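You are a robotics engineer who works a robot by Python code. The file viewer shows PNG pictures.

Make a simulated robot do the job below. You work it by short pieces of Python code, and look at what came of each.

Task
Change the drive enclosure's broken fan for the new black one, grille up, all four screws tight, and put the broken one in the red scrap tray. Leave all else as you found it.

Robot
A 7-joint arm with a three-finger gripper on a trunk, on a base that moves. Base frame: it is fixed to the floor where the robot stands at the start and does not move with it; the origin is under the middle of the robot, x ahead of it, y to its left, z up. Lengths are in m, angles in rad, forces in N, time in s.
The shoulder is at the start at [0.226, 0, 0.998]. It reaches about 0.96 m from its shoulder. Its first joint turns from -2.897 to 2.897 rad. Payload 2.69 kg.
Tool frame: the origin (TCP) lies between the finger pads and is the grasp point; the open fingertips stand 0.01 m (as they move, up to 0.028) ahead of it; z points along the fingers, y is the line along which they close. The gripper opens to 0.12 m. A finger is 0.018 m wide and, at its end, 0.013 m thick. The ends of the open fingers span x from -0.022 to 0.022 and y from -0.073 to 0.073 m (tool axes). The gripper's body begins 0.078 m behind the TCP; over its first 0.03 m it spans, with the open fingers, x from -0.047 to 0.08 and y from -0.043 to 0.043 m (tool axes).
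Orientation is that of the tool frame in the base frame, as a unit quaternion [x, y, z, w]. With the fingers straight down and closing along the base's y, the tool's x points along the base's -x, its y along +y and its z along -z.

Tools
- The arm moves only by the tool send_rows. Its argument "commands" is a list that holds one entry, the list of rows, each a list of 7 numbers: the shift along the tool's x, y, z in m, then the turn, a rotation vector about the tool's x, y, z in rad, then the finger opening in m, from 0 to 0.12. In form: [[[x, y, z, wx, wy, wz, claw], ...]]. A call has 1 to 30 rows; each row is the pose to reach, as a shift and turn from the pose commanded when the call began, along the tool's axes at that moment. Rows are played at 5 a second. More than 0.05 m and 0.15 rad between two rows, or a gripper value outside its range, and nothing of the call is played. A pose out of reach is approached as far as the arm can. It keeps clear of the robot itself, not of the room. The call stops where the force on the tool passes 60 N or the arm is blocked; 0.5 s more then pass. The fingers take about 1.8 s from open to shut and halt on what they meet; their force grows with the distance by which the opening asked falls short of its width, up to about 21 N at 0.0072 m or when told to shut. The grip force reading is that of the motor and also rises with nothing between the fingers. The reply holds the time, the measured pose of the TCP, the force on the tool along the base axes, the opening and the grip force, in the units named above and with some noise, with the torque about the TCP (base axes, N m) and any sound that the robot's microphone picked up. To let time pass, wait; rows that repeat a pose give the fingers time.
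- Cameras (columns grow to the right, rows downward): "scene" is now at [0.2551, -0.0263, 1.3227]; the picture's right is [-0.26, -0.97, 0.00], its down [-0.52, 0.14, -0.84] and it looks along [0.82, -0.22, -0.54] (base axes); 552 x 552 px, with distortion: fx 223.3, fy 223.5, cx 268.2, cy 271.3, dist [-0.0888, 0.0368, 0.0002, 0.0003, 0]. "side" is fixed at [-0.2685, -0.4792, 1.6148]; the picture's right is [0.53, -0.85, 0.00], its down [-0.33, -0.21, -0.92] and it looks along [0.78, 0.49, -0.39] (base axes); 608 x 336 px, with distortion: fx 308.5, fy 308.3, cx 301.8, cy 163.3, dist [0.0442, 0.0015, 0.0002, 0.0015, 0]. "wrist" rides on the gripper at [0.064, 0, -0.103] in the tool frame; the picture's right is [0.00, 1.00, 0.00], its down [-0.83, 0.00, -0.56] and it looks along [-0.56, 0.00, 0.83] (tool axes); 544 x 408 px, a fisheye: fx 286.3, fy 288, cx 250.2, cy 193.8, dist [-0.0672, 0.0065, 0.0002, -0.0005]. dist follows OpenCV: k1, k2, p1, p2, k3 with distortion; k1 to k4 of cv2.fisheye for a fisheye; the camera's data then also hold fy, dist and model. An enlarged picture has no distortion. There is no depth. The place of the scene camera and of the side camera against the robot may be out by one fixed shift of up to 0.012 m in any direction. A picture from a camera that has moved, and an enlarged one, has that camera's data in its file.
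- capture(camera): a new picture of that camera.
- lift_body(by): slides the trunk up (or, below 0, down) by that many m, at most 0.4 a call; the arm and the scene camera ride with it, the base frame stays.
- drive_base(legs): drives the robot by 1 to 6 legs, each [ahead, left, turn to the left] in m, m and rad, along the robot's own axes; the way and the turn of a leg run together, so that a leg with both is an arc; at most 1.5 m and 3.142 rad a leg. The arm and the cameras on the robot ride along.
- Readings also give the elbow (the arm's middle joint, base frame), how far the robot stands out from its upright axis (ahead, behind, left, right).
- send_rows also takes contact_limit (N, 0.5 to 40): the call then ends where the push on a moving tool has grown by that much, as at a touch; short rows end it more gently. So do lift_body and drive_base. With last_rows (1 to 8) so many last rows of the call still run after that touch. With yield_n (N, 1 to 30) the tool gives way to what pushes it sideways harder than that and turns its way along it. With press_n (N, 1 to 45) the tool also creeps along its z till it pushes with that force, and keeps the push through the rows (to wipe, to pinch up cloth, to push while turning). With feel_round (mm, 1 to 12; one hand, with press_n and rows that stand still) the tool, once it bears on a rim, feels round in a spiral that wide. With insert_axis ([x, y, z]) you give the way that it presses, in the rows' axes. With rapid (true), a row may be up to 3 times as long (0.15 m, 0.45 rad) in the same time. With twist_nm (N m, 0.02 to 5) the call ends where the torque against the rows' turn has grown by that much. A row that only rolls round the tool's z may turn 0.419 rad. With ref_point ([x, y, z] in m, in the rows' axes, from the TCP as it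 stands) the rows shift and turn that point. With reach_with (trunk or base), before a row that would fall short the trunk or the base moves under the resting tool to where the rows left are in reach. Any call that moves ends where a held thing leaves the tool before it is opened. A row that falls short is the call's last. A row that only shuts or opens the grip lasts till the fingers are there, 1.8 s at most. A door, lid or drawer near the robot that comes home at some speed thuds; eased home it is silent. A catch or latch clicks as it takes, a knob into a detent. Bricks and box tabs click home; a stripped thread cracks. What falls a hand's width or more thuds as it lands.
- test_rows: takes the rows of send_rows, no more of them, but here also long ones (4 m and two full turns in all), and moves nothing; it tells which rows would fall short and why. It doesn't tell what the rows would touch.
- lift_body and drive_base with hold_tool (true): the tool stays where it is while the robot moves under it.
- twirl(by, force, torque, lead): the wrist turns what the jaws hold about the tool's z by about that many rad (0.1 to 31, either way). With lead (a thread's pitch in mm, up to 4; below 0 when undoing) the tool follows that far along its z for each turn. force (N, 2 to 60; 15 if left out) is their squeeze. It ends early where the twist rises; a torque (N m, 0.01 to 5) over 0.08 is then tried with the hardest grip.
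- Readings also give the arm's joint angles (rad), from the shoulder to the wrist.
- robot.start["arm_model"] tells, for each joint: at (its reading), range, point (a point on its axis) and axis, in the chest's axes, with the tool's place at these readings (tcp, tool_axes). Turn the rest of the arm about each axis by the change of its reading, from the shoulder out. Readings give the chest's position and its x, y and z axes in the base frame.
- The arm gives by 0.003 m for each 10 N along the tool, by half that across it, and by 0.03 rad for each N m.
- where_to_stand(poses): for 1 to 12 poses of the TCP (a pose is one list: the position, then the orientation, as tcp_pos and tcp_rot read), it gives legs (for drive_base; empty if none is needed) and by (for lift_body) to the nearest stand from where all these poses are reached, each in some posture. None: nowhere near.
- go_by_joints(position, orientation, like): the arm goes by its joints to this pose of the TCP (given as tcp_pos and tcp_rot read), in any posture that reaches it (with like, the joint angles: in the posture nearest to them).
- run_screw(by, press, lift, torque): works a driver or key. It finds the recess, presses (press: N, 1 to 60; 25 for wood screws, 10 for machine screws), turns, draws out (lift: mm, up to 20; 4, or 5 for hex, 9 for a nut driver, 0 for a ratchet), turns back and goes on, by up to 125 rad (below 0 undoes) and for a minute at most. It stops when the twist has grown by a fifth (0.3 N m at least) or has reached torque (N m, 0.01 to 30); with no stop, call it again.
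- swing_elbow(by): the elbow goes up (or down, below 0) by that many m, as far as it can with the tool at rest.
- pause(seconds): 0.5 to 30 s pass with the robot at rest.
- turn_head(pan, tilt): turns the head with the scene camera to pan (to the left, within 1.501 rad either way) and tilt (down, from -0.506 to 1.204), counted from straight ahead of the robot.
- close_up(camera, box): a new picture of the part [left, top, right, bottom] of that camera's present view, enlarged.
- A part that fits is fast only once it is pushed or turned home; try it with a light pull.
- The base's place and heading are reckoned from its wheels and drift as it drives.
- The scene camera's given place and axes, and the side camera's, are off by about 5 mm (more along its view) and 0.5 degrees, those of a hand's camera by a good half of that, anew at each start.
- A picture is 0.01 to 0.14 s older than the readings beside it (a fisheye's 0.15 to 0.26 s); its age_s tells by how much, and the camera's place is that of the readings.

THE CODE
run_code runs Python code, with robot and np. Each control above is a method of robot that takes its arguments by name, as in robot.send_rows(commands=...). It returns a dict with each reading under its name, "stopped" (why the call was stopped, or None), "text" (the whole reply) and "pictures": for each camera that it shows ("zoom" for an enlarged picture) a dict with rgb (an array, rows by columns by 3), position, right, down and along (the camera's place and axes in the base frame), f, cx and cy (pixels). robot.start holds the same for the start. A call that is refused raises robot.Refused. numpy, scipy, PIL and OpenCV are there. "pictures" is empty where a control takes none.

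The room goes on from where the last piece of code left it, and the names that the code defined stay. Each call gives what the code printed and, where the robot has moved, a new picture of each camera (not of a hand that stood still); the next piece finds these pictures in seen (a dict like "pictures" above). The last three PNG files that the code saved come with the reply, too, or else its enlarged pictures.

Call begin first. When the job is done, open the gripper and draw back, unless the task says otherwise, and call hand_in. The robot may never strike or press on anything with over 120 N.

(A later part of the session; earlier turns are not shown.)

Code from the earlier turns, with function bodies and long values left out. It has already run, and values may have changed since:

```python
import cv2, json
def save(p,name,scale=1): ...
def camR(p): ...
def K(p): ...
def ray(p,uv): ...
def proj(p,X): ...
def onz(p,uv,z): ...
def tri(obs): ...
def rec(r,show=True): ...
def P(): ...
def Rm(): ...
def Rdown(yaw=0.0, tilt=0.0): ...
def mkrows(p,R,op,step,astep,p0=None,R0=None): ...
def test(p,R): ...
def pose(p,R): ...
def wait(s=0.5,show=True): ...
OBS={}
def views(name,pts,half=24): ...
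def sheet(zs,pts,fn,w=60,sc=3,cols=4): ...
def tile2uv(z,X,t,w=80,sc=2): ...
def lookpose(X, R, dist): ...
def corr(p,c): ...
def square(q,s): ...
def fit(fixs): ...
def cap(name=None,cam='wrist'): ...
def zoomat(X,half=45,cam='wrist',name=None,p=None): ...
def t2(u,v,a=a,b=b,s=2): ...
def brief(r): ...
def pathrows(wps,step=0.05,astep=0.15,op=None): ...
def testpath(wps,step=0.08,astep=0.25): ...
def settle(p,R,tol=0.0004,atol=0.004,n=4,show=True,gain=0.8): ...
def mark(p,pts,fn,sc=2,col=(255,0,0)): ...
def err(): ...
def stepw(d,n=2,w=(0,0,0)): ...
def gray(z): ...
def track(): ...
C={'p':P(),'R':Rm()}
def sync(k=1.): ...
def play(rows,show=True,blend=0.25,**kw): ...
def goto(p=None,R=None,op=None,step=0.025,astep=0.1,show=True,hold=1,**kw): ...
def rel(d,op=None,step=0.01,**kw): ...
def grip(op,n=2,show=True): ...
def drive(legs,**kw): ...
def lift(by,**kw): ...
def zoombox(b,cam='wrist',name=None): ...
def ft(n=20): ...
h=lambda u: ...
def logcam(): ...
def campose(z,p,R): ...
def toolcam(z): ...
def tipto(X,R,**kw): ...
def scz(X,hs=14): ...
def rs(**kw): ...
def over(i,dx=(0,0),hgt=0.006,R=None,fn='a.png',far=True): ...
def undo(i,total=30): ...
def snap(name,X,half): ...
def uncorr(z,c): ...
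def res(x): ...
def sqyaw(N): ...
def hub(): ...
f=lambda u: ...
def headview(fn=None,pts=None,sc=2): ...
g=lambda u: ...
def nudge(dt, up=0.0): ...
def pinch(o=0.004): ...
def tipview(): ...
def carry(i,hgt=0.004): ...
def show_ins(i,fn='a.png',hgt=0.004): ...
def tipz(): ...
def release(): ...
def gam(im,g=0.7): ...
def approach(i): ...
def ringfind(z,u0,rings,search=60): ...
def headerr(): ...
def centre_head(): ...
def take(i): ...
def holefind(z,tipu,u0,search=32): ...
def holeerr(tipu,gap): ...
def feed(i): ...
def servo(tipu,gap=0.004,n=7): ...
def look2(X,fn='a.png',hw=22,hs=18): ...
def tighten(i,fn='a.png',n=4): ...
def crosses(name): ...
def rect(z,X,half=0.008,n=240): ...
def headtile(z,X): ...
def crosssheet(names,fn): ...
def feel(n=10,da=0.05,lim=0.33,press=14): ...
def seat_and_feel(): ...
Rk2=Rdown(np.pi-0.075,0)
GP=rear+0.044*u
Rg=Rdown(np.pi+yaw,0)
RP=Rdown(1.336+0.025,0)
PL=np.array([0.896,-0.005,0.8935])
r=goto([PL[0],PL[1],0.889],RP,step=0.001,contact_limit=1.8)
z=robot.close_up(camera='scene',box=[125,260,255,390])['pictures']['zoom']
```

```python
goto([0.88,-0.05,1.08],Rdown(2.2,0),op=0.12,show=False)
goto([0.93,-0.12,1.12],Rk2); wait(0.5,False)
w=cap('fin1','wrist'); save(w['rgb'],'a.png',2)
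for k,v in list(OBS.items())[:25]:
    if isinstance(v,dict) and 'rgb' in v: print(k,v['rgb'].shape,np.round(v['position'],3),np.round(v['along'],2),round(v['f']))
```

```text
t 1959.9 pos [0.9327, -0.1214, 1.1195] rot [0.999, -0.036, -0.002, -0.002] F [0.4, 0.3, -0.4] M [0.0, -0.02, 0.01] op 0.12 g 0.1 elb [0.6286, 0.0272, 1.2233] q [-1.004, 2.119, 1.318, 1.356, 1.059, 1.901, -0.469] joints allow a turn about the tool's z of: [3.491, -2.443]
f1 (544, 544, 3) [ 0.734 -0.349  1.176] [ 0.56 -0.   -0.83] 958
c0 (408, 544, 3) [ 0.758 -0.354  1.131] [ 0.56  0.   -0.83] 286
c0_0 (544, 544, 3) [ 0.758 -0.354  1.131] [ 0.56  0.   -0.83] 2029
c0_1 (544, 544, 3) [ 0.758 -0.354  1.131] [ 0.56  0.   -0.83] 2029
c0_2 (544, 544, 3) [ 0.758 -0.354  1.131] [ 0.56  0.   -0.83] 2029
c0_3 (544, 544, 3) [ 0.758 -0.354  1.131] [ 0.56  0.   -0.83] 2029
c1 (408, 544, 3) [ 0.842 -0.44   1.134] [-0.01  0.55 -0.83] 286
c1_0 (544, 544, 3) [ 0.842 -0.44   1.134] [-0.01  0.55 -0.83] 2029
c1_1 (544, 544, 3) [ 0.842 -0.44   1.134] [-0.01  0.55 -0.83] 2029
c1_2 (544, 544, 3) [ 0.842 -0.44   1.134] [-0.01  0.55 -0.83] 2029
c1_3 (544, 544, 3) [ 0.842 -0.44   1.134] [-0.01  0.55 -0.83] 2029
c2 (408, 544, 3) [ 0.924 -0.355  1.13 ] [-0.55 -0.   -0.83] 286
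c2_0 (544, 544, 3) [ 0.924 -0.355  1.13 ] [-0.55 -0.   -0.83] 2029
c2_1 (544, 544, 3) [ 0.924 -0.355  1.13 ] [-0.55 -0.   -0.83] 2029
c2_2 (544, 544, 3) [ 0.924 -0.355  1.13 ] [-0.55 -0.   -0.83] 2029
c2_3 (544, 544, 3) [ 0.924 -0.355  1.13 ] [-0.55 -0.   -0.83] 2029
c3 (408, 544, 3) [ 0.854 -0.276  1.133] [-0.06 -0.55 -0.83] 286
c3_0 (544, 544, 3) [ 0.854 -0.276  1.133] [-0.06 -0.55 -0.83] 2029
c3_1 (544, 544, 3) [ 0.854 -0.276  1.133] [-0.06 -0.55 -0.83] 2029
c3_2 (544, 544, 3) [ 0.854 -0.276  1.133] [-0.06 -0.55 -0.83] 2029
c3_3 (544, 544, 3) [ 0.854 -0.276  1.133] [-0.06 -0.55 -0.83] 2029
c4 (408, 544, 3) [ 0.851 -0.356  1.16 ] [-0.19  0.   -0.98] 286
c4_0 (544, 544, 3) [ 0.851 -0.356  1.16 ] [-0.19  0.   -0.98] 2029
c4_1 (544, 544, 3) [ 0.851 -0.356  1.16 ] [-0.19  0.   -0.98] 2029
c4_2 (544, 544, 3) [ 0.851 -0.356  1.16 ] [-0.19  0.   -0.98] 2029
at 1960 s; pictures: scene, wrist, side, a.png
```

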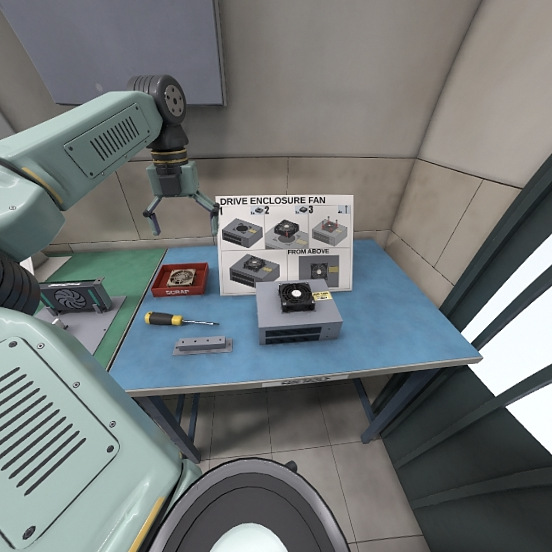

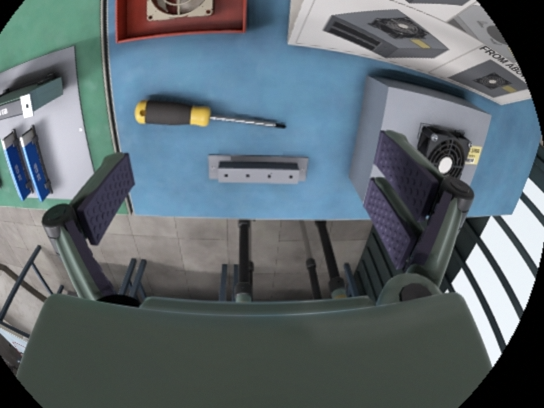

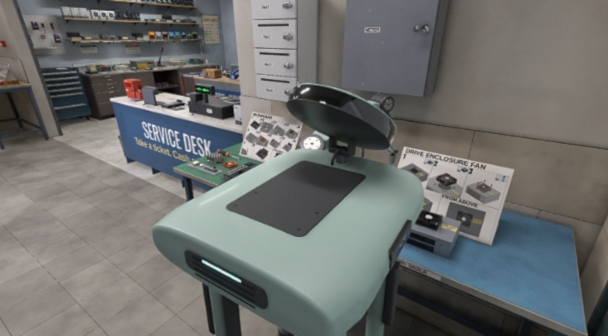

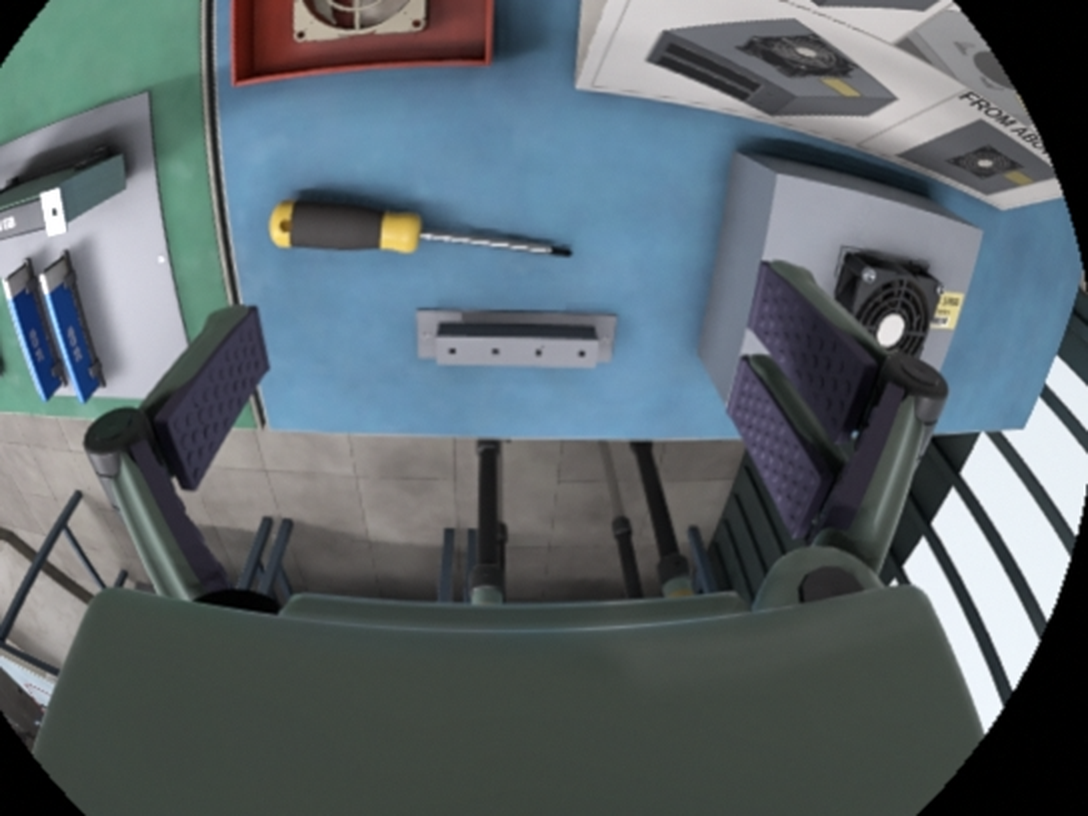

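```python
w=OBS['fin1']
print('driver rear',onz(w,h((271,225)),0.879),'tip',onz(w,h((572,252)),0.864))
goto([0.72,-0.02,1.12],Rk2); wait(1.0,False)
z=robot.close_up(camera='scene',box=[245,255,355,365])['pictures']['zoom']; save(gam(z['rgb'],0.8),'a.png',1.7)
z=robot.close_up(camera='scene',box=[272,272,322,322])['pictures']['zoom']; save(gam(z['rgb'],0.7),'b.png',1.7)
def topview(p,zz=0.865):
    xs=np.linspace(1.3,0.62,680); ys=np.linspace(0.2,-0.6,800)
    X=np.array([[x,y,zz] for x in xs[::4] for y in ys[::4]])
    uv=np.array([proj(p,q) for q in X]).reshape(170,200,2).astype(np.float32)
    uv=cv2.resize(uv,(800,680))
    return cv2.remap(p['rgb'],uv[...,0],uv[...,1],cv2.INTER_CUBIC)
s2=robot.capture(camera='scene')['pictures']['scene']
save(np.hstack([topview(robot.start['pictures']['scene']),topview(s2)]),'c.png',1)
```

```text
driver rear [0.9058 0.0365 0.879 ] tip [ 0.8616 -0.1623  0.864 ]
t 1963.0 pos [0.72, -0.0177, 1.1196] rot [0.999, -0.039, -0.001, -0.001] F [0.6, 0.1, 0.1] M [-0.02, 0.03, -0.02] op 0.12 g 0.1 elb [0.4356, 0.1227, 1.1816] q [-1.674, 1.948, 0.895, 1.906, 0.934, 2.016, -0.471] joints allow a turn about the tool's z of: [3.316, 0.0]
at 1964 s; pictures: scene, wrist, side, a.png, b.png, c.png
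```

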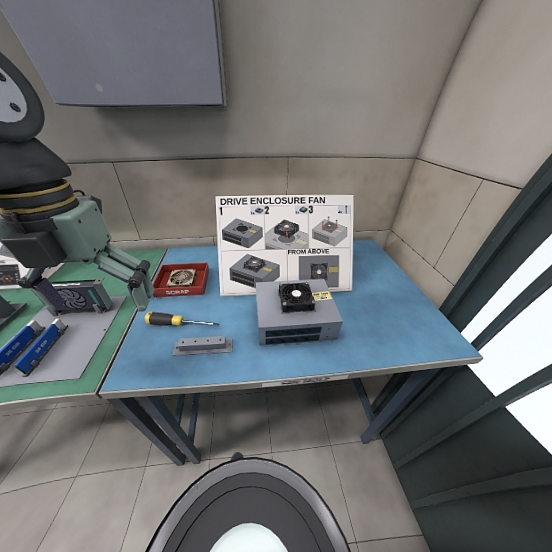

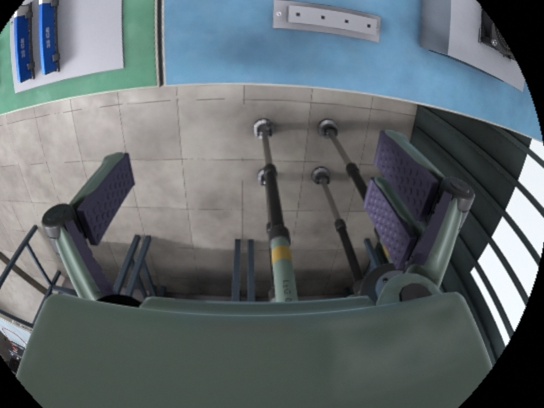

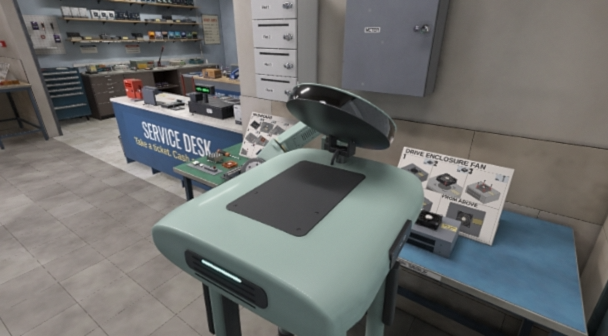

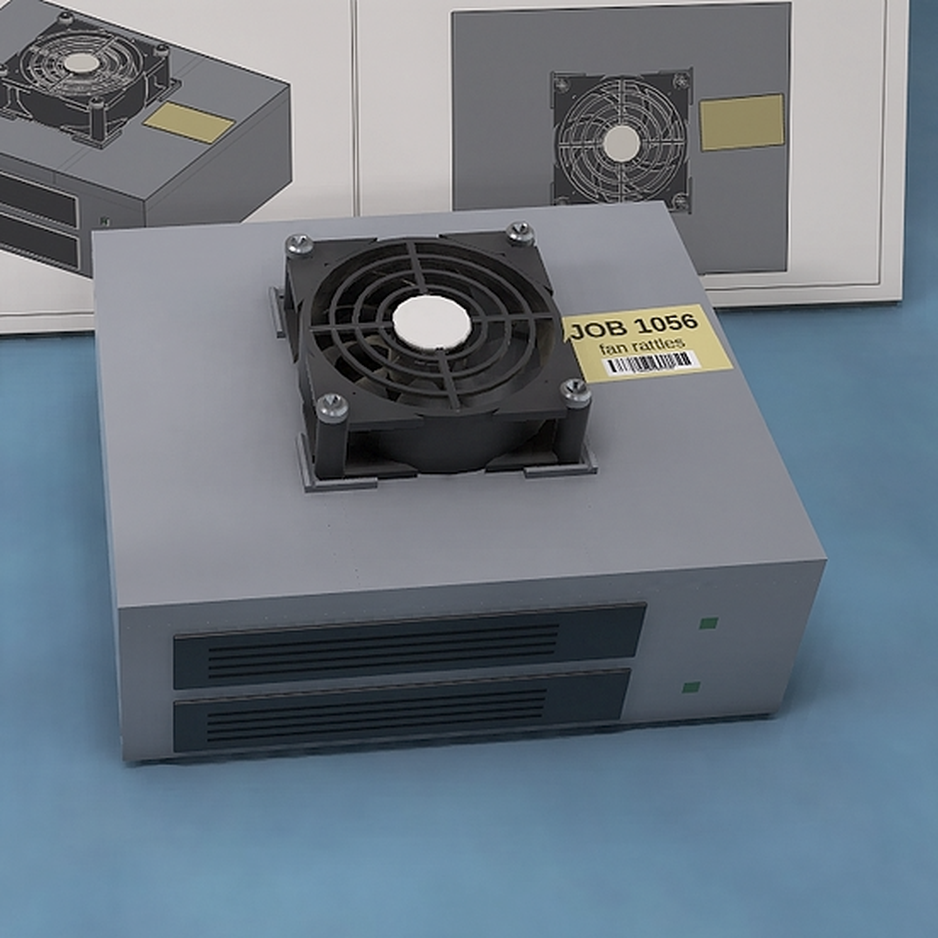

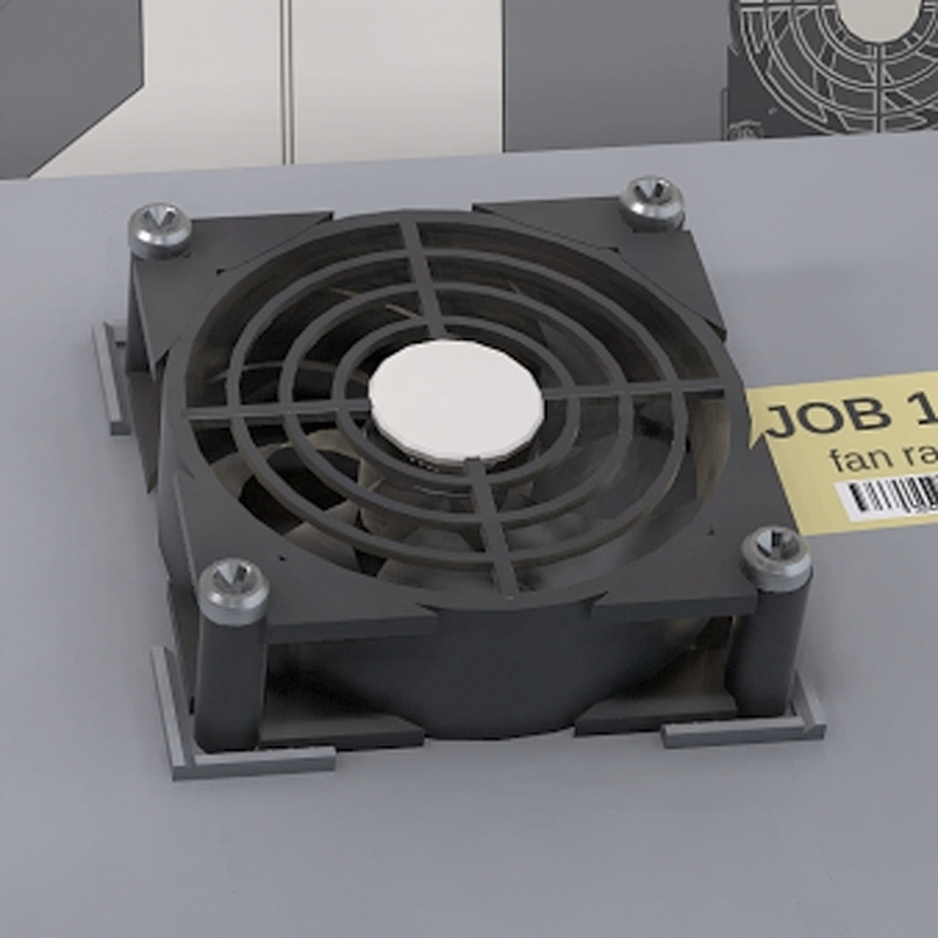

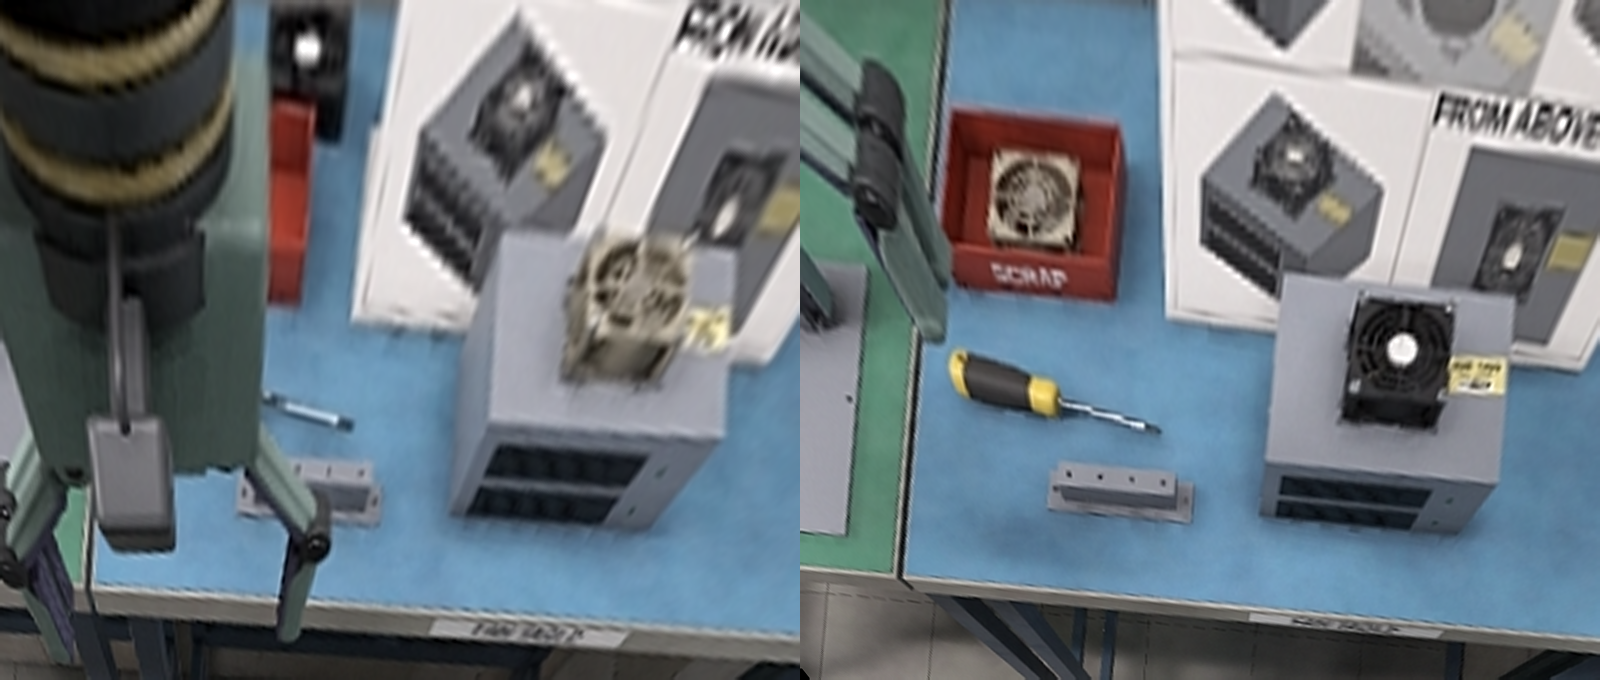

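```python
drive([[-0.2,0,0]]); wait(2.0)
```

```text
t 1965.9 pos [0.5154, -0.0093, 1.1183] rot [0.999, -0.036, -0.001, -0.003] F [0.1, -1.0, 0.2] M [0.0, 0.01, 0.01] op 0.12 g 0.1 elb [0.2293, 0.1286, 1.183] q [-1.674, 1.95, 0.895, 1.906, 0.932, 2.016, -0.473] 
[-0.0009, -0.1922, -0.029]
t 1967.9 pos [0.515, -0.0093, 1.1181] rot [0.999, -0.036, -0.001, -0.003] F [1.3, 0.3, -0.6] M [-0.03, 0.0, 0.0] op 0.12 g 0.1 elb [0.2301, 0.1306, 1.1808] q [-1.674, 1.95, 0.895, 1.906, 0.932, 2.016, -0.473] mean force: [0.04, -0.03, 0.04]
at 1968 s; pictures: scene, wrist, side
```

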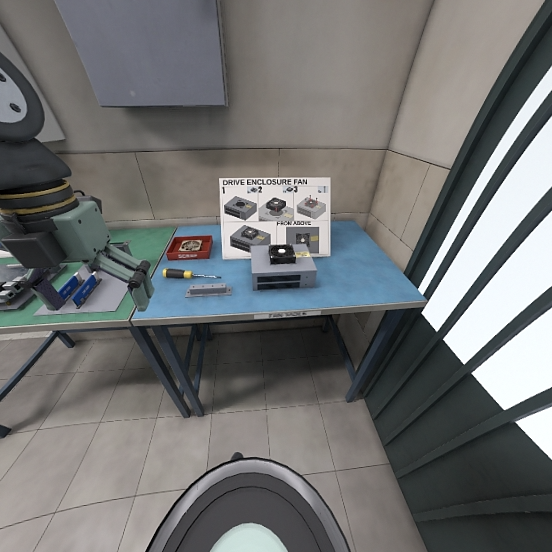

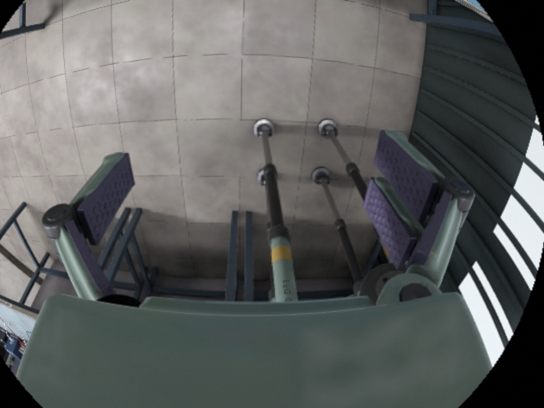

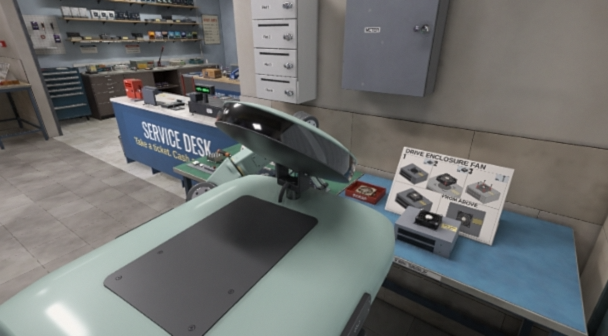

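Request:
hand_in()

```text
Handed in.
```

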